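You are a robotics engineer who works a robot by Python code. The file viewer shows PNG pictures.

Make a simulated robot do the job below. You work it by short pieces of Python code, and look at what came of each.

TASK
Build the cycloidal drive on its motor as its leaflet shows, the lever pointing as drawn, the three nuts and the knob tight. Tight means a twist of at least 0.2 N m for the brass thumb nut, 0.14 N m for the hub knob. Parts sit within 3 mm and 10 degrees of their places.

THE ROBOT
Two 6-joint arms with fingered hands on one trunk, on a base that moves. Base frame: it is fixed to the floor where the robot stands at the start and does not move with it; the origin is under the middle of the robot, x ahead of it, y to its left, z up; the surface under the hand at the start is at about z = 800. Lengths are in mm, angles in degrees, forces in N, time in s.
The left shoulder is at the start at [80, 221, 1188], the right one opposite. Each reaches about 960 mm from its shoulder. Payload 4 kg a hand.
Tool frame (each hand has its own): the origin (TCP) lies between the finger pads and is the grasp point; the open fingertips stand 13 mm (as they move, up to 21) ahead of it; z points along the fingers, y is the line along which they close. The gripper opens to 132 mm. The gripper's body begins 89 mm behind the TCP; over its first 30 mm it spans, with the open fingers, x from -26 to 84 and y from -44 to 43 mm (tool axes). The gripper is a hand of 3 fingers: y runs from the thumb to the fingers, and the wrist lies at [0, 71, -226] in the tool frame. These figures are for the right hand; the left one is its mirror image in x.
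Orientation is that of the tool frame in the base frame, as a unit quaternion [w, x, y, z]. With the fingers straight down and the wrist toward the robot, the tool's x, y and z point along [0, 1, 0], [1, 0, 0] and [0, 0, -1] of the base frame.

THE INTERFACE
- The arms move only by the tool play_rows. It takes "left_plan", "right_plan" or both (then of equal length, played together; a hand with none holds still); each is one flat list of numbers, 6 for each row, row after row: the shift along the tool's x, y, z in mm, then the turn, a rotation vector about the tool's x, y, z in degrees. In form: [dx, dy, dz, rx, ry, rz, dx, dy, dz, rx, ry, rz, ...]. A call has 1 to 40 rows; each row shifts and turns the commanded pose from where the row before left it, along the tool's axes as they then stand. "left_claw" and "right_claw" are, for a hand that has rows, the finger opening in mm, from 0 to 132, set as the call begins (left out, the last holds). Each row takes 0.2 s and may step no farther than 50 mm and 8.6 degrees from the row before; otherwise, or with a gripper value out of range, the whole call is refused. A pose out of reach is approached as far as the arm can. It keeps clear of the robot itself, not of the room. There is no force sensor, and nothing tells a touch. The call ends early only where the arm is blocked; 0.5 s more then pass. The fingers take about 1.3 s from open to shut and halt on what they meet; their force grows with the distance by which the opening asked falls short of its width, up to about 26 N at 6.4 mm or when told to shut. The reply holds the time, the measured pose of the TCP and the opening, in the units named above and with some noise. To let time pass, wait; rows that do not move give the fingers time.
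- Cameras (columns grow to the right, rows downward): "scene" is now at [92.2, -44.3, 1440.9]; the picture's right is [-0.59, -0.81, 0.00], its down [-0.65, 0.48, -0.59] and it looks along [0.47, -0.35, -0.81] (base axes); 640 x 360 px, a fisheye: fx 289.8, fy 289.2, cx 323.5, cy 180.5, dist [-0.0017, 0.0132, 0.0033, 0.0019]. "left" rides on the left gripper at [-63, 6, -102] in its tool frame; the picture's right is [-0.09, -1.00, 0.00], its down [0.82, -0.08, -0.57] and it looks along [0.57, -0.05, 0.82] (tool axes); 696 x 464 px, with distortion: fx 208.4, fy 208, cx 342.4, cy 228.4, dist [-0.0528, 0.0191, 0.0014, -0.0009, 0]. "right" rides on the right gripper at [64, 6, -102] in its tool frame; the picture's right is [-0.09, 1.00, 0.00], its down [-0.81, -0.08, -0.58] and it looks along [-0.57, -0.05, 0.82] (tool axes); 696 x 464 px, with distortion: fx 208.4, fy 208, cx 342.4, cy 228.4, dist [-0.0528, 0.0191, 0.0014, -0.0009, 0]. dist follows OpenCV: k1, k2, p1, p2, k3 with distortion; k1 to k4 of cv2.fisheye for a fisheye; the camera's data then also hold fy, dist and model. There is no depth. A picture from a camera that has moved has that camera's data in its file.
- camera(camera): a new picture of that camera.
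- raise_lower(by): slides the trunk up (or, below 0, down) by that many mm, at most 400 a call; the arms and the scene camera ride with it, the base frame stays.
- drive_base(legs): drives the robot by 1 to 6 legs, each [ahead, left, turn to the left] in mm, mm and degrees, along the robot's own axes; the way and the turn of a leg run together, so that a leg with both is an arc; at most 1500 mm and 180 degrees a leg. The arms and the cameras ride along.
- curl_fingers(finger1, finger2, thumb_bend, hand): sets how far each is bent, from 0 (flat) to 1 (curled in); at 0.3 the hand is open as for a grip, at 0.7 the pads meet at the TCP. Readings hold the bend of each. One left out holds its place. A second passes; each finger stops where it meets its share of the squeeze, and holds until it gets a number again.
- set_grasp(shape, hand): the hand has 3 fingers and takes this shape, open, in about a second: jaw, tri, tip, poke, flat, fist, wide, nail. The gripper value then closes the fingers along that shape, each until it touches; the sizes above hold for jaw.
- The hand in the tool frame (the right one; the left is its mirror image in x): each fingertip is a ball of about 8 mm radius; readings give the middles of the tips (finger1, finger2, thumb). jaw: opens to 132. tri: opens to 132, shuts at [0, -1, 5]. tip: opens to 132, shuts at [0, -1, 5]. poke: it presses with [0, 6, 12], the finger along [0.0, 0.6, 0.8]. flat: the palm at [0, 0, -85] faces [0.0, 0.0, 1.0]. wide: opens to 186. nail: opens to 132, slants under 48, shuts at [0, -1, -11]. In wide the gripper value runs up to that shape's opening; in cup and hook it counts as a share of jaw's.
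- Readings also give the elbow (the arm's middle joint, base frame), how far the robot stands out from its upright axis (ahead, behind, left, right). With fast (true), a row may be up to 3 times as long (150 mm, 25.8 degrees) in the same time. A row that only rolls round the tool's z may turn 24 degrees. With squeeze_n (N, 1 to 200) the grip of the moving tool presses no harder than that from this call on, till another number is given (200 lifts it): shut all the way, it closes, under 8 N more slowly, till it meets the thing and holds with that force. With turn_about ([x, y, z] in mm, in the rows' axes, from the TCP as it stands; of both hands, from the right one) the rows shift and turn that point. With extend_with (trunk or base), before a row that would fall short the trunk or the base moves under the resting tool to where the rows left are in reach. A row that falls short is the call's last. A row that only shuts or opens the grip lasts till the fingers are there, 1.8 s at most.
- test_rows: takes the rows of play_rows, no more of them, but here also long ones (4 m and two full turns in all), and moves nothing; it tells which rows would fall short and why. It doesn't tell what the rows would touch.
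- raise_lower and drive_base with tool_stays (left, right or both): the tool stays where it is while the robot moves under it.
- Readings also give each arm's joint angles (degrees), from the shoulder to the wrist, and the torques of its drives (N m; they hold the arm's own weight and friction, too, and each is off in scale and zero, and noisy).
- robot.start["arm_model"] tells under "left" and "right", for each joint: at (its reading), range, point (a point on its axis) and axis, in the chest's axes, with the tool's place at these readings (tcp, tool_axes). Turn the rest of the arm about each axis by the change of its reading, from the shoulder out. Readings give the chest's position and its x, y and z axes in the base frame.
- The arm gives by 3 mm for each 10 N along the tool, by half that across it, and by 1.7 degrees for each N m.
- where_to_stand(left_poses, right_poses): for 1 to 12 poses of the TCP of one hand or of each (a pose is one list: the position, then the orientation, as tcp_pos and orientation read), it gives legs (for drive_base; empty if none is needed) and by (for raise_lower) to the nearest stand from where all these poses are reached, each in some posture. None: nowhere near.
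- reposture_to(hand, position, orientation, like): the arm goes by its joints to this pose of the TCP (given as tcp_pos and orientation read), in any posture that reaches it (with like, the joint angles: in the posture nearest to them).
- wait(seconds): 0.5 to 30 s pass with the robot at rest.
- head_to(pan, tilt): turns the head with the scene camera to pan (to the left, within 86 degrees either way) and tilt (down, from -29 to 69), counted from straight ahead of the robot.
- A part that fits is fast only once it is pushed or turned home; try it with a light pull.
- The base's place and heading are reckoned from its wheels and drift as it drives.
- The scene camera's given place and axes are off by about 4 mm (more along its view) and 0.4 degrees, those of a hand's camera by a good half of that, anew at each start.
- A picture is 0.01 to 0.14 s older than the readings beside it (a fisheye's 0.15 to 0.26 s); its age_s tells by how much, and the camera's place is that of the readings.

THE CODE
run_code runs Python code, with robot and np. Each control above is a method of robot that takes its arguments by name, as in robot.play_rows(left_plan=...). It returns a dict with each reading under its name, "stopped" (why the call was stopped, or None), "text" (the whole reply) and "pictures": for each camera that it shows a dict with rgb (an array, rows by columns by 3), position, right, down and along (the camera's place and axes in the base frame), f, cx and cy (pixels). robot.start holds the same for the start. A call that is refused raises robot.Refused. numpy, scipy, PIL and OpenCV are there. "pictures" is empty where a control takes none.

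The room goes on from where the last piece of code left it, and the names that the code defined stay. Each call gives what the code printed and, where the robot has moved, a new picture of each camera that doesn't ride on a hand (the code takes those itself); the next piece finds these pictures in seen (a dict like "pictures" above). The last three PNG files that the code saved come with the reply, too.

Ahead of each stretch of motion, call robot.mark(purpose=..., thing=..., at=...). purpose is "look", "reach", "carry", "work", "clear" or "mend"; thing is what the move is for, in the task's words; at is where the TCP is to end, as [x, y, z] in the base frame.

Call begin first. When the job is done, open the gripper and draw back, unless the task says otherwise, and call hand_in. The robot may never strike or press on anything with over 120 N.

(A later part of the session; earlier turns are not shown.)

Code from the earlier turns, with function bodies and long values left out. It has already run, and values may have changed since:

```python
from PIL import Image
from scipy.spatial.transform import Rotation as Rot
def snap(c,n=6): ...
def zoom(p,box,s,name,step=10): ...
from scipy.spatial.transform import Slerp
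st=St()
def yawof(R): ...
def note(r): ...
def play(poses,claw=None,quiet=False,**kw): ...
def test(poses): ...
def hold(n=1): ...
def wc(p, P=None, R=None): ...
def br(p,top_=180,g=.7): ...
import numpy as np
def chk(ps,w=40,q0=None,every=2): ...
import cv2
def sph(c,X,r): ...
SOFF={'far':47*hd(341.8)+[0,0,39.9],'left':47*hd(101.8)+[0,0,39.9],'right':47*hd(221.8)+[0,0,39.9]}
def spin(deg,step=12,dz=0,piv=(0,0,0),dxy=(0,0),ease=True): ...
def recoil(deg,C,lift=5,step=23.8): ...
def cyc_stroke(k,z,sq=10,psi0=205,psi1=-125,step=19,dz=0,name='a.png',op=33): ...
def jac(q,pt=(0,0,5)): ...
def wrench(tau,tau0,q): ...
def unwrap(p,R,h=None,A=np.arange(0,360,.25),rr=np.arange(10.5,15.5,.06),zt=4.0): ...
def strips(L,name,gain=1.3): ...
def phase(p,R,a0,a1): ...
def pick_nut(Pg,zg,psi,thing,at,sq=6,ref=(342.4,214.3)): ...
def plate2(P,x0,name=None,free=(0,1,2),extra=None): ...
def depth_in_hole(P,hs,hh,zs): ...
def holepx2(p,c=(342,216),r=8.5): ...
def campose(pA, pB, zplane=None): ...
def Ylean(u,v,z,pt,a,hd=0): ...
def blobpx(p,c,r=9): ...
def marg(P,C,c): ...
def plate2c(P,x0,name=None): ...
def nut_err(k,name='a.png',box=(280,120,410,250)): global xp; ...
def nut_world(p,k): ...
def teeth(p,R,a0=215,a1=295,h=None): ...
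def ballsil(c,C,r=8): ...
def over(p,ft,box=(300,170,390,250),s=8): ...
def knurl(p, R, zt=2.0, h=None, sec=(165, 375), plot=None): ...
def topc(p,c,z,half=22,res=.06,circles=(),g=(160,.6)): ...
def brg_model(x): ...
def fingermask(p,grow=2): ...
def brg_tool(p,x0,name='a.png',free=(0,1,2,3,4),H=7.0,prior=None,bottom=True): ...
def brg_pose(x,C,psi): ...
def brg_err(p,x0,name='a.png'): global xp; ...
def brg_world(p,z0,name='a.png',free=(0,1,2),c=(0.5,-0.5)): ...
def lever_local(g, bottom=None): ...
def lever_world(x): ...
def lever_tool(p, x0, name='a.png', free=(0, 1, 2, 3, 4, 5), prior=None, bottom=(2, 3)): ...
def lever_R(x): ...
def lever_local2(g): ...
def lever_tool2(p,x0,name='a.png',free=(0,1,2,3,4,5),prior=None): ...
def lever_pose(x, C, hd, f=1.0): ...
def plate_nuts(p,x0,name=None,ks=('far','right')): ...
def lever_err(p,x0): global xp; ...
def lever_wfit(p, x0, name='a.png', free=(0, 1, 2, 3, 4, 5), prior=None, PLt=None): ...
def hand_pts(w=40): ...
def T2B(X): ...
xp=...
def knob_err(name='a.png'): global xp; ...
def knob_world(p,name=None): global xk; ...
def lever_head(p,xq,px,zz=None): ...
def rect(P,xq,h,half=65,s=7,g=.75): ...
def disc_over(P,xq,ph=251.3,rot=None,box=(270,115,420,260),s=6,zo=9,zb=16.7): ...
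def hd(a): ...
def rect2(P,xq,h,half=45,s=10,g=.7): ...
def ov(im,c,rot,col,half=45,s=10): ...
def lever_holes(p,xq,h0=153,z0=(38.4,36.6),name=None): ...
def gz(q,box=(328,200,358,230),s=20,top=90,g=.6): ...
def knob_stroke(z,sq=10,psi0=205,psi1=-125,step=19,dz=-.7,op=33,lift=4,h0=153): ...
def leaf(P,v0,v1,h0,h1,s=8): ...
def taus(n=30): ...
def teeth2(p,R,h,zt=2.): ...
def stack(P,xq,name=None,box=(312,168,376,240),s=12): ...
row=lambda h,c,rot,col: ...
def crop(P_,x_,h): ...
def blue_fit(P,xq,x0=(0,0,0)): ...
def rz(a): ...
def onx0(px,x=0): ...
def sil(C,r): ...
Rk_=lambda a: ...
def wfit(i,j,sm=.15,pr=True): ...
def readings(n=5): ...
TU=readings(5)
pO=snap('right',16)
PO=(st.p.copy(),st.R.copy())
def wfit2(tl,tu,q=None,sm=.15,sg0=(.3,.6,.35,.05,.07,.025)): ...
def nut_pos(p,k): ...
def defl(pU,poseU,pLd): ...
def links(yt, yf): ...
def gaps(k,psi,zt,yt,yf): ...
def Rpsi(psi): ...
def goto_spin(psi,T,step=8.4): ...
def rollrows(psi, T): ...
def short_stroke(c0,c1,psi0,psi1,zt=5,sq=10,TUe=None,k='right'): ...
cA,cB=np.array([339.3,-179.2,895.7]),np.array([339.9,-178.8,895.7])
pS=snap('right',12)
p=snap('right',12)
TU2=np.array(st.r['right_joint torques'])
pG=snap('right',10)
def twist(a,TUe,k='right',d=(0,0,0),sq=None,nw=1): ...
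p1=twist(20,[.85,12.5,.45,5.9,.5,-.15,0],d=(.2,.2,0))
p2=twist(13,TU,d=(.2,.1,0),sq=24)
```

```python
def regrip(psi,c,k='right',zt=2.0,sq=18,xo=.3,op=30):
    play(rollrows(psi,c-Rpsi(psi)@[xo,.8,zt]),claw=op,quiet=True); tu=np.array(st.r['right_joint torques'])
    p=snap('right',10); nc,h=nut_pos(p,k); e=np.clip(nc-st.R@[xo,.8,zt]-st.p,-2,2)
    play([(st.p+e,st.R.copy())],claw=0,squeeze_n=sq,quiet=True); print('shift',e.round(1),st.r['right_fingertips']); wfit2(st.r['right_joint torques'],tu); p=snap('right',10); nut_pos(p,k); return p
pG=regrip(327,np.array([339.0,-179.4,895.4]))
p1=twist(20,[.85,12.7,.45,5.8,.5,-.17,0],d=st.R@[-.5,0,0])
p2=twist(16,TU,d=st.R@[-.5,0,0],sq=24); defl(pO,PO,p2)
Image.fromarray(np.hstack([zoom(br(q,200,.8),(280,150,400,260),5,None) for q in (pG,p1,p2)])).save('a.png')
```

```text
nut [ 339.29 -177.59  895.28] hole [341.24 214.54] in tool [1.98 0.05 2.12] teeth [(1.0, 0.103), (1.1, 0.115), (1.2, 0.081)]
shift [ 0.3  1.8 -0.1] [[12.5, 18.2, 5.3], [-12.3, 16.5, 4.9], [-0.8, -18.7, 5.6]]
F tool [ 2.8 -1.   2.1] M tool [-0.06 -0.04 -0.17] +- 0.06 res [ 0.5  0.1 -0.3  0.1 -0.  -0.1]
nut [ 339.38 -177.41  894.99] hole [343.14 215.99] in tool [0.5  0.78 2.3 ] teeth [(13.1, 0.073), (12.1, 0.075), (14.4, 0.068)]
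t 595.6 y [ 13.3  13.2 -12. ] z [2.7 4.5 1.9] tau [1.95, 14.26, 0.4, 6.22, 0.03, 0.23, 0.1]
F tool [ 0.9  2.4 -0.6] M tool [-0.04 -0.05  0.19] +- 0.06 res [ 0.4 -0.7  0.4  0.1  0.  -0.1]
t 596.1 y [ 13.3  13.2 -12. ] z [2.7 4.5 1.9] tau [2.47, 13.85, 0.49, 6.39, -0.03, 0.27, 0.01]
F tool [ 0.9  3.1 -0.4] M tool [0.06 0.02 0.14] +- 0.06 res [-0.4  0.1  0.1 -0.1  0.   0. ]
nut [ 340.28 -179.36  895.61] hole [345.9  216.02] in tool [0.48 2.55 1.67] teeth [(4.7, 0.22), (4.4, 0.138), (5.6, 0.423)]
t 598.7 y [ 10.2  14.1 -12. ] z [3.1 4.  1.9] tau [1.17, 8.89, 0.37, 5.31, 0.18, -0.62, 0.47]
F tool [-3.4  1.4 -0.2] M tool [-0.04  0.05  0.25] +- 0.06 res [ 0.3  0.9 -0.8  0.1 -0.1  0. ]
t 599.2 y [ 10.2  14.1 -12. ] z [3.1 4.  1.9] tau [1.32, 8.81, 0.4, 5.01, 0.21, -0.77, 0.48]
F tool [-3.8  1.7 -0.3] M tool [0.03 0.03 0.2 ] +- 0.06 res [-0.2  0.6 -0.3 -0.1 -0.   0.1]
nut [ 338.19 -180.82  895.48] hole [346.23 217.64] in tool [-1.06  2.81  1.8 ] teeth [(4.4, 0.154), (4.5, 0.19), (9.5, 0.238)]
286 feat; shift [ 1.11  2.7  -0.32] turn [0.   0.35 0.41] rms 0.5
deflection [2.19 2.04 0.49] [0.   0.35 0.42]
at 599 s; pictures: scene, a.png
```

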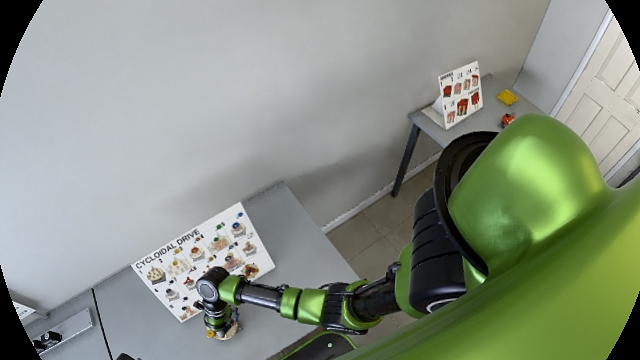

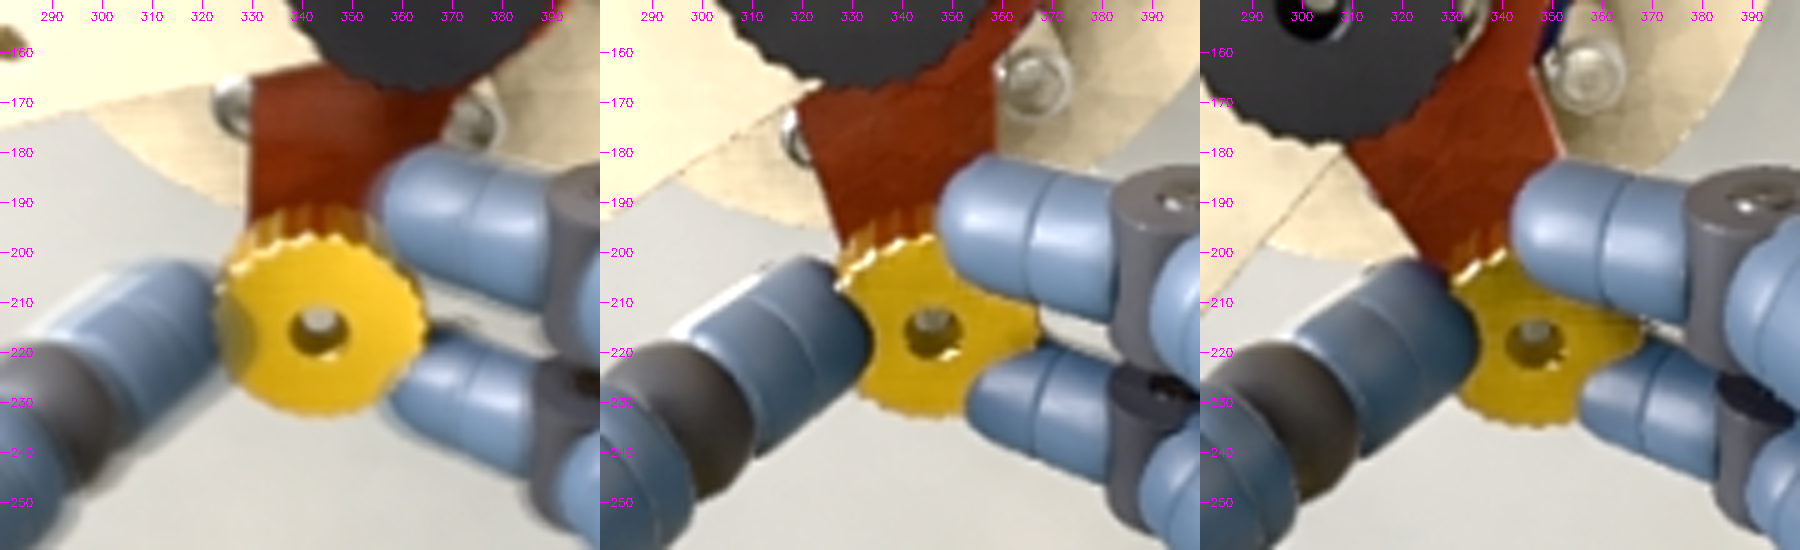

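```python
print([gaps('right',a_,1.8,14,11) for a_ in (282,273)])
p1=twist(9,[.7,11.5,.43,6.05,.49,-.07,-.01],d=st.R@[-.8,0,0]); defl(pO,PO,p1)
p2=twist(9,[.7,11.4,.43,6.15,.48,-.02,-.01],d=st.R@[-.8,0,0])
Image.fromarray(np.hstack([zoom(br(q,200,.8),(240,130,400,260),5,None) for q in (p1,p2)])).save('a.png')
```

```text
[[18, 6], [13, 4]]
t 602.5 y [ 10.2  14.1 -10.6] z [3.1 4.  1. ] tau [1.03, 7.69, 0.48, 5.0, 0.06, -0.89, 0.62]
F tool [-4.6  2.4 -0.2] M tool [-0.1   0.07  0.31] +- 0.07 res [ 0.8  0.9 -1.   0.3 -0.2 -0.1]
t 603.1 y [ 10.2  14.1 -10.6] z [3.1 4.  1. ] tau [1.3, 7.81, 0.43, 4.76, 0.15, -0.93, 0.56]
F tool [-4.4  2.6 -0. ] M tool [0.02 0.03 0.23] +- 0.07 res [-0.1  0.7 -0.4 -0.1 -0.1  0.1]
nut [ 337.09 -181.11  894.86] hole [346.52 216.93] in tool [-1.07  2.89  2.43] teeth [(11.6, 0.267), (12.6, 0.194), (12.7, 0.561)]
161 feat; shift [1.67 2.26 0.36] turn [-0.06  0.15 -8.46] rms 1.91
deflection [3.36 1.85 1.17] [-0.06  0.15  0.54]
t 605.6 y [ 10.2  13.  -12.7] z [3.1 4.  2. ] tau [1.55, 7.54, 0.6, 5.11, 0.07, -0.59, 0.48]
F tool [-3.1  3.1  0.6] M tool [0.05 0.07 0.32] +- 0.06 res [-0.1  1.5 -0.9 -0.1 -0.2  0.1]
t 606.1 y [ 10.2  13.  -12.7] z [3.1 4.  2. ] tau [1.61, 7.7, 0.37, 4.89, 0.02, -0.77, 0.46]
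F tool [-3.4  3.6  0.3] M tool [0.05 0.04 0.23] +- 0.06 res [-0.2  0.9 -0.5 -0.1 -0.1  0.1]
nut [ 336.99 -181.    895.15] hole [346.8 215.7] in tool [-0.03  2.79  2.13] teeth [(8.3, 0.511), (9.5, 0.261), (8.6, 1.355)]
at 606 s; pictures: scene, a.png
```

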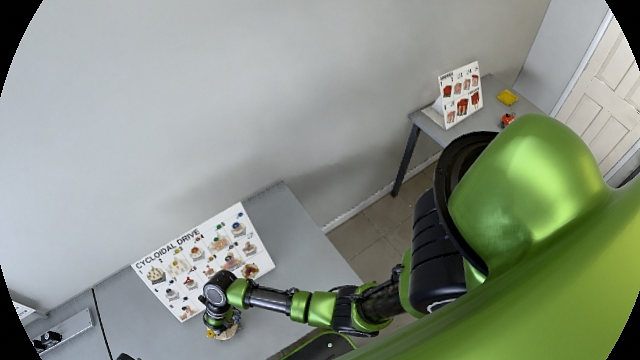

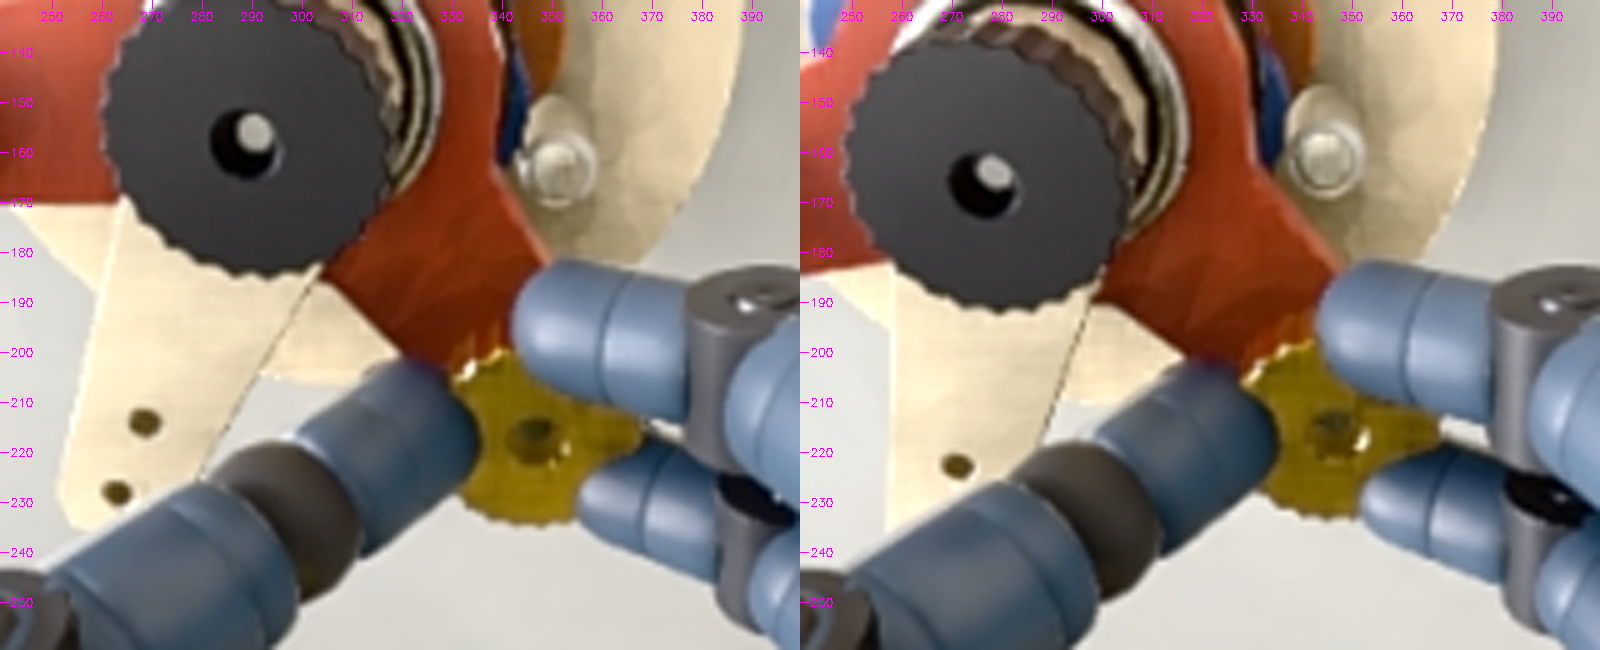

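```python
play(spin(14,7,piv=(0,.8,0),dxy=(st.R@[1.5,0,0])[:2]),claw=0,squeeze_n=4,quiet=True); print(st.r['right_fingertips'],st.r['right_joint torques'])
def regrip(psi,c,k='right',zt=2.0,sq=20,xo=.3,op=29):
    play(rollrows(psi,c-Rpsi(psi)@[xo,.8,zt]),claw=op,quiet=True); tu=np.array(st.r['right_joint torques'])
    p=snap('right',10); nc,h=nut_pos(p,k); e=np.clip(nc-st.R@[xo,.8,zt]-st.p,-2,2)
    play([(st.p+e,st.R.copy())]*2,claw=0,squeeze_n=sq,quiet=True); print('shift',e.round(1),st.r['right_fingertips']); wfit2(st.r['right_joint torques'],tu); p=snap('right',10); nut_pos(p,k); return p
pG=regrip(333,np.array([339.2,-178.6,895.3]))
p1=twist(24,[.85,12.7,.45,5.8,.5,-.17,0],d=st.R@[-.8,0,0],nw=0,sq=24)
p2=twist(18,TU,d=st.R@[-.8,0,0]); defl(pO,PO,p2)
Image.fromarray(np.hstack([zoom(br(q,200,.8),(280,150,400,260),5,None) for q in (pG,p1,p2)])).save('a.png')
```

```text
[[12.5, 14.2, 4.0], [-11.4, 12.0, 4.7], [-0.1, -13.2, 2.8]] [2.26, 11.32, 0.43, 5.17, -0.13, 0.04, -0.19]
nut [ 338.81 -179.05  895.46] hole [342.78 217.19] in tool [-0.28  0.66  1.84] teeth [(10.8, 0.112), (10.6, 0.126), (10.8, 0.113)]
shift [-0.4 -0.5  0.2] [[11.8, 19.3, 4.1], [-12.3, 3.6, 0.5], [0.2, -9.4, 0.7]]
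F tool [15.9  9.7  6.7] M tool [0.05 0.01 0.38] +- 0.11 res [-0.3 -0.7  0.7 -0.1  0.2  0.1]
nut [ 344.24 -177.58  892.96] hole [355.52 211.5 ] in tool [4.08 4.97 4.5 ] teeth [(2.5, 0.135), (4.2, 0.543), (1.4, 0.253)]
t 616.2 y [ 16.9  -2.  -10.5] z [ 4.7 -2.1  2.5] tau [4.47, 15.88, 0.34, 7.11, -0.95, 2.07, -0.28]
F tool [6.4 7.7 4.3] M tool [0.03 0.04 0.46] +- 0.07 res [-0.3  0.6 -0.4 -0.1 -0.1  0.1]
nut [ 344.04 -180.4   893.78] hole [350.6  210.89] in tool [4.23 4.69 3.68] teeth [(11.9, 0.691), (11.0, 0.167), (11.7, 0.836)]
t 618.7 y [18.5 -3.9 -9. ] z [ 5.  -1.5  1.5] tau [5.43, 15.24, 0.25, 7.31, -1.69, 2.01, -0.54]
F tool [8.3 8.5 3.2] M tool [0.   0.01 0.33] +- 0.08 res [ 0.   0.3 -0.2 -0.  -0.1  0. ]
t 619.2 y [18.5 -3.9 -9. ] z [ 5.  -1.5  1.5] tau [5.77, 14.96, 0.54, 7.2, -1.65, 1.94, -0.58]
F tool [8.1 8.8 3.3] M tool [0.08 0.03 0.27] +- 0.08 res [-0.7  0.5 -0.1 -0.4 -0.   0.1]
nut [ 344.42 -181.58  894.06] hole [343.97 211.42] in tool [5.91 4.19 3.4 ] teeth [(2.2, 0.114), (13.0, 0.148), (4.8, 0.901)]
245 feat; shift [-6.14  1.41  0.83] turn [-0.02  0.1   0.58] rms 0.94
deflection [-4.31  2.73  1.47] [-0.02  0.1   0.58]
at 619 s; pictures: scene, a.png
```

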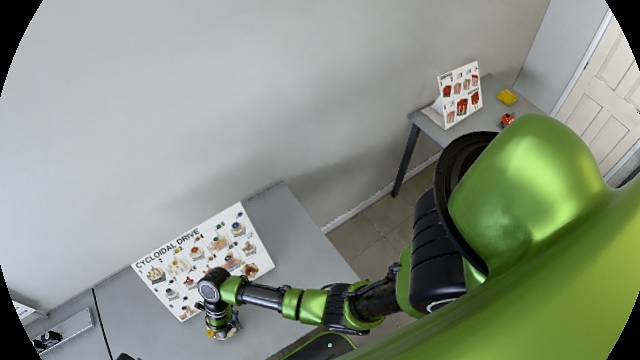

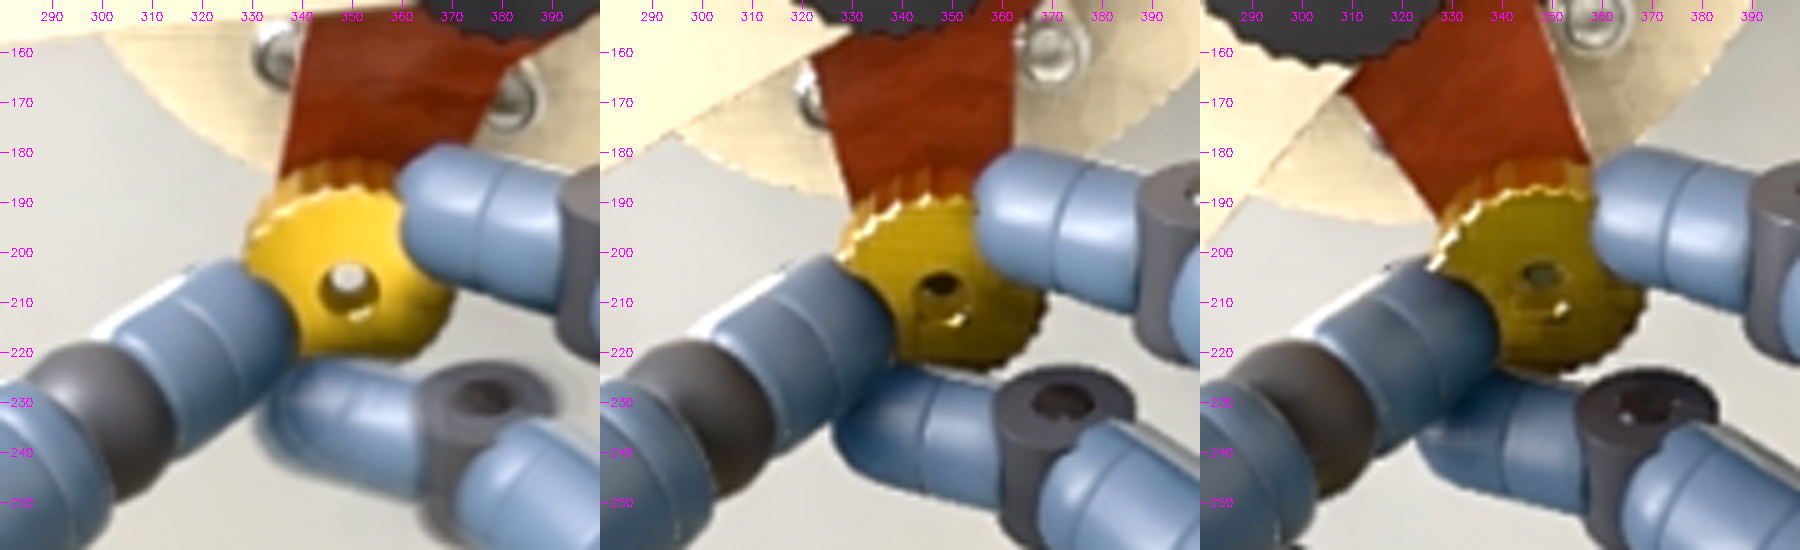

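```python
tl=np.array(st.r['right_joint torques']); pLd=st.last
play(hold(1),claw=28); TU3=readings(2); wfit2(tl,TU3)
p=snap('right',16); nc,h=nut_pos(p,'right'); defl(p,(st.p.copy(),st.R.copy()),pLd); pO2=p
P=wc(p); xq=plate2c(P,xp); lever_holes(p,xq,158)
zoom(br(p,200,.8),(230,110,410,260),6,'a.png')
```

```text
t 623.9 stop None tcp [ 334.4 -183.7  899.3] d [-3.  -3.9  1.8] drot [ 0.07  0.25 -0.27] yaw 290.7 w 27.8 q [-42.1, 8.2, 0.0, 75.6, 40.2, -82.8, 88.9] tau [0.29, 10.97, 0.4, 6.28, 0.5, -0.01, 0.04] chest [-37.0, -192.3, 1565.3]
tau [ 0.68 11.74  0.53  5.84  0.5  -0.08 -0.  ] sd [0.12 0.23 0.08 0.14 0.01 0.01 0.01]
F tool [8.  8.8 3.1] M tool [0.08 0.04 0.27] +- 0.08 res [-0.7  0.7 -0.3 -0.4 -0.1  0.1]
nut [ 342.06 -179.67  895.5 ] hole [343.77 209.26] in tool [4.39 1.56 1.96] teeth [(5.8, 0.171), (6.5, 0.182), (5.1, 0.192)]
268 feat; shift [-2.23  1.91  0.92] turn [-0.37  0.08  0.61] rms 0.59
deflection [-2.23  1.91  0.92] [-0.37  0.08  0.61]
score 151 [[262.5, 195.3], [254.0, 209.9]]
hole r 41.9 z 40.5 heading 158.5
hole r 54.0 z 40.4 heading 158.5
at 625 s; pictures: scene, a.png
```

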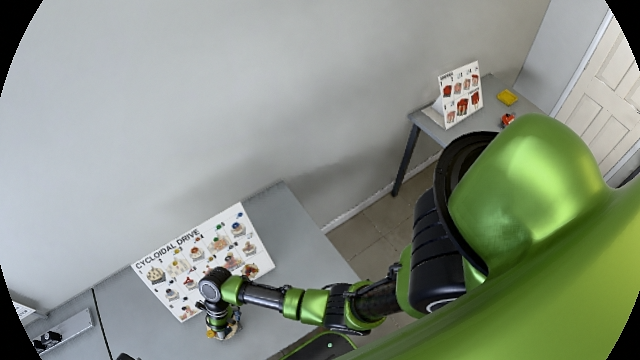

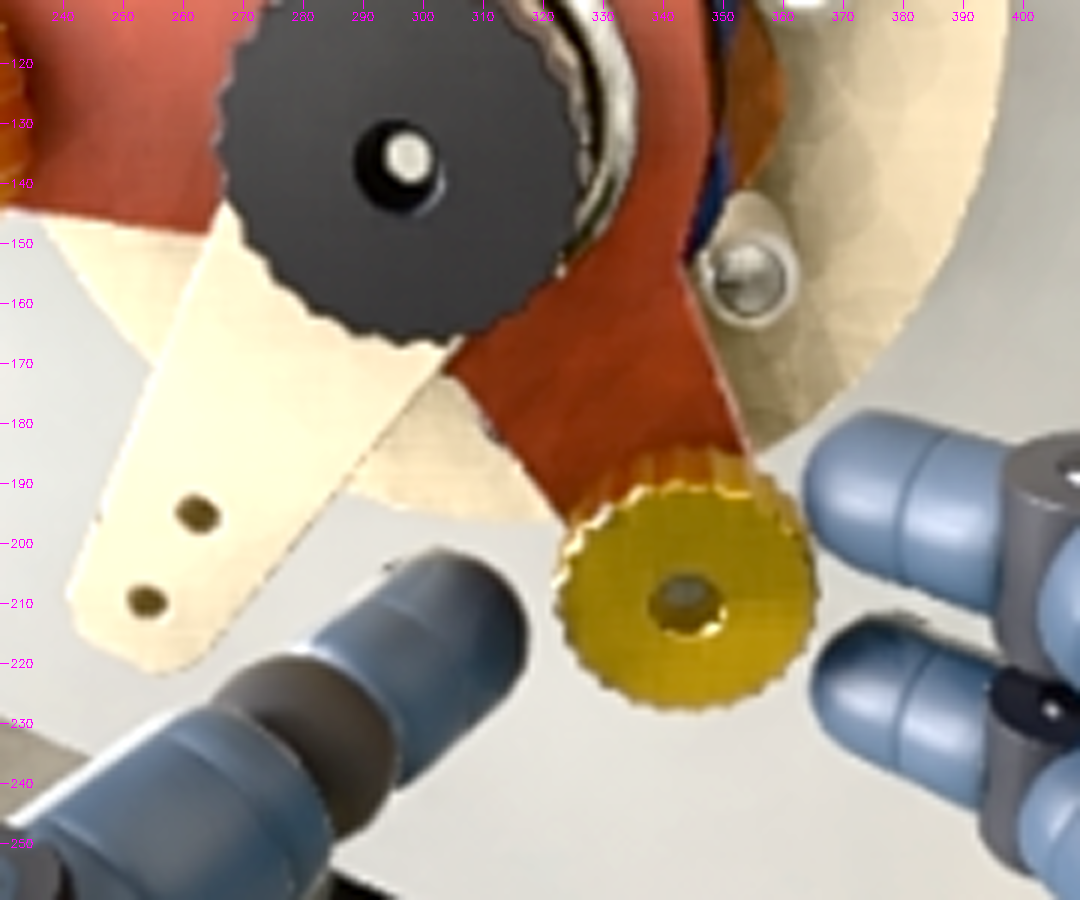

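```python
PLc=np.array([375.3,-148.0,853.0]); cF=PLc+SOFF['far']*[1,1,0]+[0,0,43]
R1=Rpsi(287); T1=cF-R1@[.2,.8,2.2]; p0=st.p.copy(); out=hd(281)
def arc(p0,T1,R1,ztop,bow=np.zeros(3),zend=11):
    ps=[]; sl=Slerp([0,1],Rot.from_matrix([st.R,R1]))
    for f,z in ((0,p0[2]+7),(0,p0[2]+17),(.06,ztop-4),(.22,ztop),(.42,ztop),(.62,ztop),(.82,ztop),(.95,ztop-4),(1,ztop-11),(1,T1[2]+zend)):
        ps.append((np.r_[(p0+(T1-p0)*f+bow*4*f*(1-f))[:2],z],sl(f).as_matrix()))
    return ps
ps=arc(p0,T1,R1,928,out*12); print(test(ps)[:80]); w_,mn=chk(ps,w=30,every=0)
print(test(ps+[(T1,R1)]+[(T1,Rpsi(287-8*k)) for k in range(1,8)])[:80])
if 'every row' in test(ps) and min(mn.values())>25:
    robot.mark(purpose='reach',thing='brass thumb nut',at=[float(v) for v in T1])
    play(ps,claw=31); p=snap('right',12); nc,h=nut_pos(p,'far'); zoom(br(p,200,.8),(230,80,440,270),5,'a.png')
```

```text
every row is in reach
right fingertips at the last pose, as now bent (base frame
min {'hand': np.float64(57.0), 'arm': np.float64(125.0), 'wall': np.float64(290.0)} worst 0.0
every row is in reach
right fingertips at the last pose, as now bent (base frame
t 628.1 stop None tcp [ 418.4 -167.   911.8] d [-1.1 -5.   2.6] drot [-0.23 -0.03 -0.09] yaw 286.9 w 31.0 q [-40.1, 21.9, 0.0, 58.7, 40.4, -79.2, 88.2] tau [1.04, 16.18, 0.47, 5.69, 0.52, -0.08, -0.05] chest [-38.0, -191.4, 1565.1]
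nut [ 419.83 -162.4   895.25] hole [343.35 206.14] in tool [ 0.16  0.5  13.95] teeth [(11.7, 0.422), (7.3, 0.145), (13.2, 0.723)]
at 628 s; pictures: scene, a.png
```

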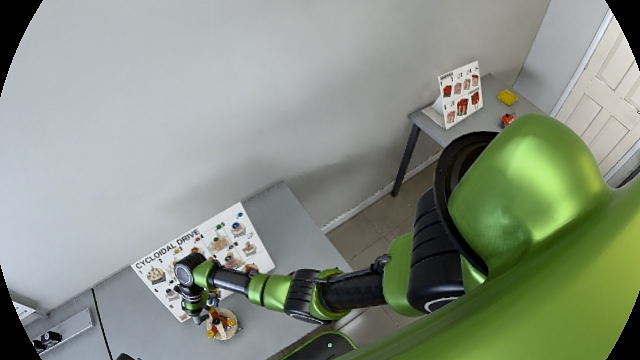

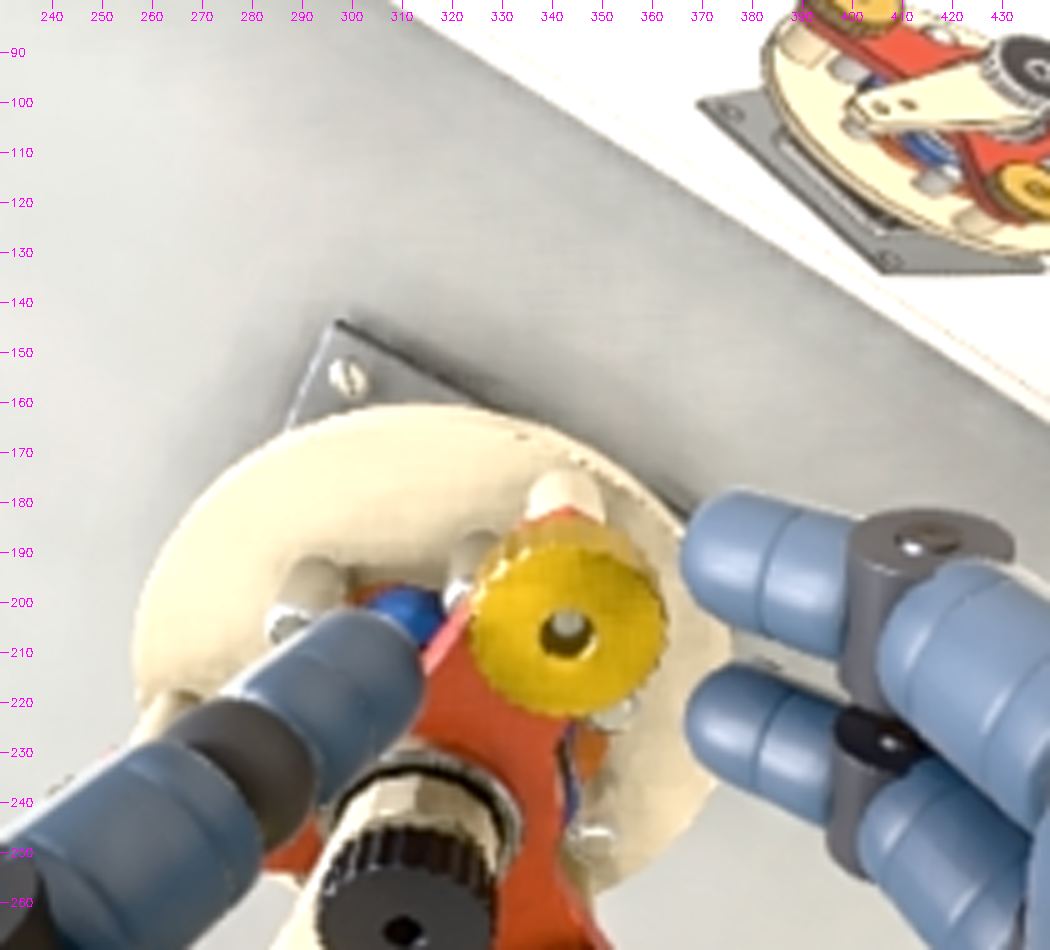

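```python
T1=nc-Rpsi(281)@[.1,.8,2.2]; play(goto_spin(281,T1,3),quiet=True); TUf=np.array(st.r['right_joint torques'])
p=snap('right',12); nc,h=nut_pos(p,'far'); pO=p; PO=(st.p.copy(),st.R.copy()); e=np.clip(nc-st.R@[.1,.8,2.2]-st.p,-1.5,1.5)
robot.mark(purpose='work',thing='brass thumb nut',at=[float(v) for v in st.p+e])
play([(st.p+e,st.R.copy())]*2,claw=0,squeeze_n=18); print('shift',e.round(1),st.r['right_fingertips']); wfit2(st.r['right_joint torques'],TUf); snap('right',6); pG=snap('right',10); nut_pos(pG,'far')
Image.fromarray(np.hstack([zoom(br(q,200,.8),(280,150,400,270),6,None) for q in (p,pG)])).save('a.png')
```

```text
nut [ 419.83 -162.5   895.53] hole [344.06 215.97] in tool [0.09 0.89 1.92] teeth [(14.5, 0.098), (3.3, 0.098), (13.9, 0.247)]
t 630.5 stop None tcp [ 419.5 -165.6  898.8] d [-0.1 -3.9  1.1] drot [-0.13  0.1  -0.09] yaw 280.9 w 18.1 q [-40.2, 21.1, 0.0, 57.7, 40.8, -73.8, 91.6] tau [-0.21, 15.11, 0.52, 6.03, 0.6, -0.25, 0.16] chest [-37.7, -191.3, 1565.1]
shift [ 0.  -0.1  0.3] [[11.8, 15.9, 4.9], [-11.6, 16.8, 4.8], [0.2, -16.0, 2.4]]
F tool [-1.6 -1.2 -0.7] M tool [-0.31  0.01  0.07] +- 0.06 res [ 1.9 -0.6 -0.5  0.7 -0.1 -0.3]
nut [ 419.49 -162.64  896.13] hole [344.04 216.79] in tool [-0.26  0.88  1.6 ] teeth [(14.6, 0.165), (4.7, 0.078), (14.6, 0.377)]
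at 631 s; pictures: scene, a.png
```

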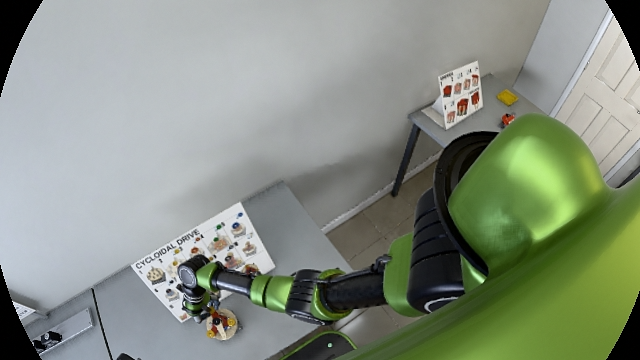

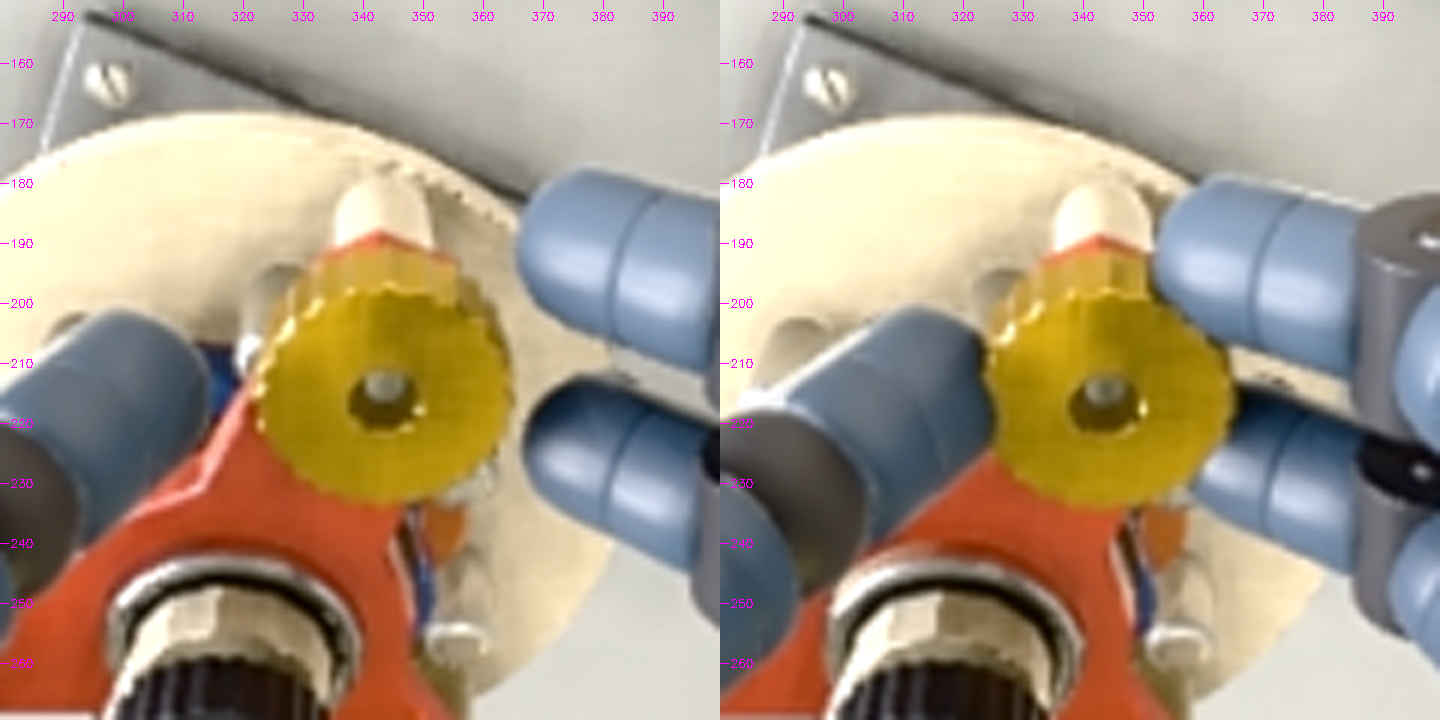

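```python
pGf=pG
p1=twist(20,[.9,15.3,.45,5.9,.5,.05,0],k='far',d=st.R@[-.8,0,0],sq=24)
Image.fromarray(np.hstack([over(q,f_,(295,170,395,250),9) for q,f_ in ((pGf,[[11.8, 15.9, 4.9], [-11.6, 16.8, 4.8], [0.2, -16.0, 2.4]]),(p1,st.r['right_fingertips']))])).save('a.png')
def strip(L_,a0,a1,name):
    A=np.arange(a0,a1,(a1-a0)/1500); rr=np.arange(10,15.5,.035); ims=[]
    for q_,R_,h_ in L_:
        im=unwrap(q_,R_,np.array(h_)-[0,.3],A,rr,2.); im=np.ascontiguousarray(np.clip(255*(np.clip(im,0,255)/210)**.9,0,255).astype(np.uint8))
        for a in range(int(a0//15+1)*15,int(a1),15): u_=int((a-a0)/(a1-a0)*1500); cv2.line(im,(u_,135),(u_,157),(255,0,255),1)
        ims.append(im)
    Image.fromarray(np.vstack(ims)).save(name)
SQ=[(pO,PO[1],holepx2(pO,c=(344,216))),(pGf,PO[1],holepx2(pGf,c=(344,217))),(p1,st.R.copy(),holepx2(p1,c=(344,218)))]; strip(SQ,-40,230,'b.png')
```

```text
t 634.6 y [ 14.6  15.6 -16. ] z [5.  4.9 2.4] tau [0.65, 12.97, 0.51, 5.93, 0.86, -0.22, 0.46]
F tool [-2.6  0.4 -0.7] M tool [0.09 0.06 0.34] +- 0.06 res [-0.3  1.9 -1.3 -0.2 -0.2  0.1]
t 635.1 y [ 14.6  15.6 -16. ] z [5.  4.9 2.4] tau [0.49, 13.02, 0.5, 5.9, 0.72, -0.27, 0.41]
F tool [-2.6  0.6 -0.7] M tool [0.01 0.09 0.29] +- 0.06 res [ 0.3  1.7 -1.4  0.1 -0.2  0. ]
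nut [ 419.95 -162.86  897.39] hole [341.96 215.6 ] in tool [1.02 0.83 0.34] teeth [(1.7, 0.053), (3.0, 0.077), (13.9, 0.083)]
at 635 s; pictures: scene, a.png, b.png
```

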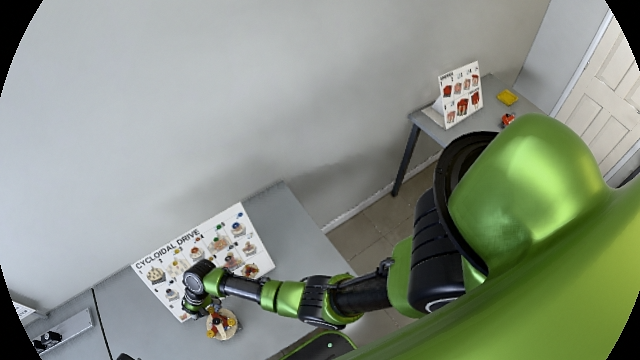

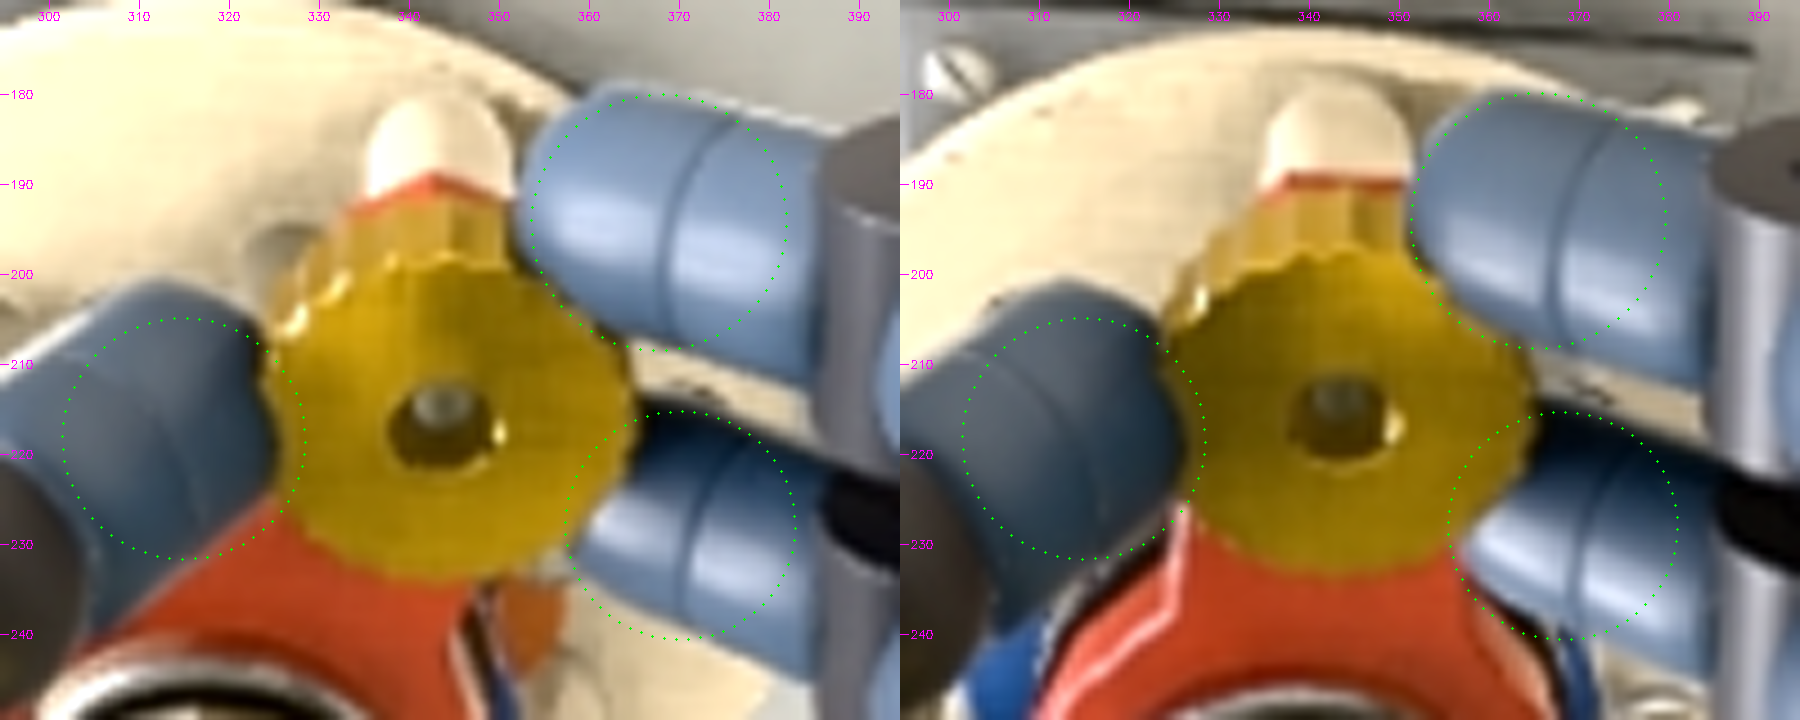

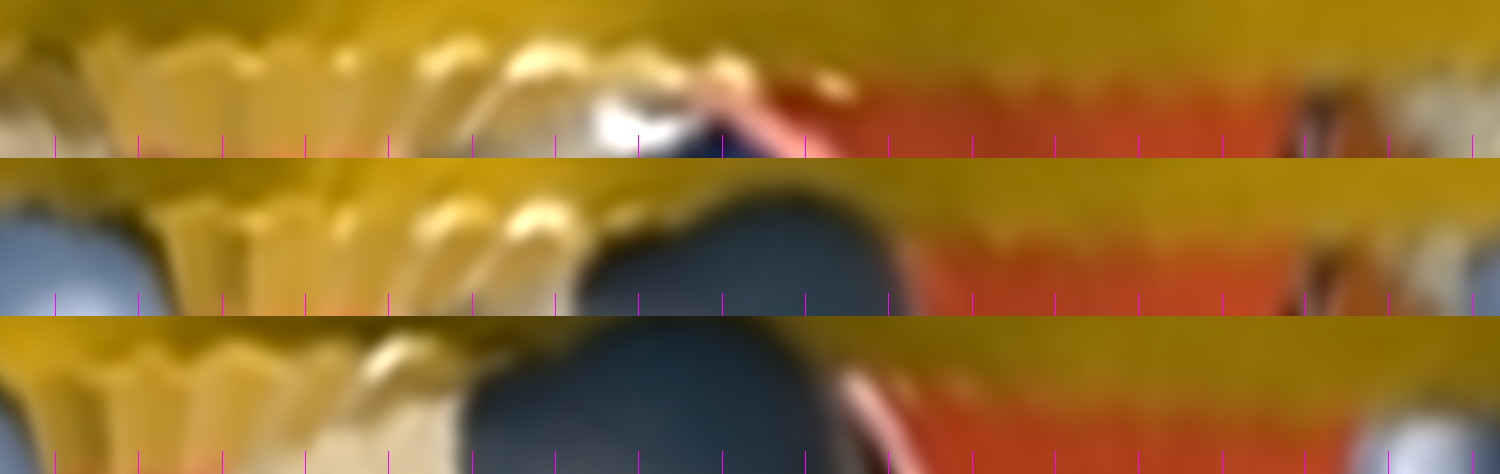

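```python
p2=twist(9,[.9,15.,.45,6.1,.35,.15,0],k='far',d=st.R@[-.4,0,0]); tl=np.array(st.r['right_joint torques']); R2_=st.R.copy()
play(hold(1),claw=31,quiet=True); TU4=readings(2); wfit2(tl,TU4)
p=snap('right',16); nc,h=nut_pos(p,'far'); defl(p,(st.p.copy(),st.R.copy()),p2)
SQ=SQ[:2]+[(p1,SQ[2][1],np.array([343.3,216.2])),(p2,R2_,holepx2(p2,c=(344,217))),(p,R2_,h)]; print([s_[2] for s_ in SQ]); strip(SQ,-70,200,'b.png')
Image.fromarray(np.hstack([zoom(br(q,200,.8),(290,160,400,260),7,None) for q in (p2,p)])).save('a.png')
```

```text
t 638.6 y [ 13.2  10.  -13.2] z [4.  3.4 1.7] tau [0.11, 12.87, 0.35, 5.71, 0.39, -0.06, 0.16]
F tool [-1.6 -0.   1.3] M tool [-0.06  0.13  0.12] +- 0.06 res [ 0.9  1.2 -1.2  0.4 -0.2 -0.1]
t 639.1 y [ 13.2   9.9 -13.2] z [4.  4.5 1.7] tau [1.39, 12.14, 0.37, 5.38, 0.06, -0.11, 0.09]
F tool [-0.6  1.9  1.6] M tool [0.05 0.06 0.09] +- 0.06 res [ 0.   1.5 -1.  -0.1 -0.2  0.1]
nut [ 420.3  -164.34  896.72] hole [344.9  213.46] in tool [2.2  1.91 1.  ] teeth [(7.0, 0.223), (8.1, 0.022), (3.4, 0.095)]
tau [ 0.74 14.08  0.44  6.08  0.36  0.2   0.  ] sd [0.01 0.23 0.03 0.08 0.01 0.02 0.01]
F tool [-0.5  2.2  0.7] M tool [0.03 0.01 0.06] +- 0.06 res [-0.1  0.6 -0.4 -0.1 -0.1  0. ]
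nut [ 420.42 -163.72  896.56] hole [343.26 213.52] in tool [2.12 1.28 1.16] teeth [(7.8, 0.083), (7.0, 0.093), (6.5, 0.079)]
287 feat; shift [0.24 0.72 0.21] turn [-0.07 -0.01  0.14] rms 0.08
deflection [0.24 0.72 0.21] [-0.07 -0.01  0.14]
[array([344.06, 215.97]), array([344.04, 216.79]), array([343.3, 216.2]), array([344.9 , 213.46]), array([343.26, 213.52])]
at 643 s; pictures: scene, b.png, a.png
```

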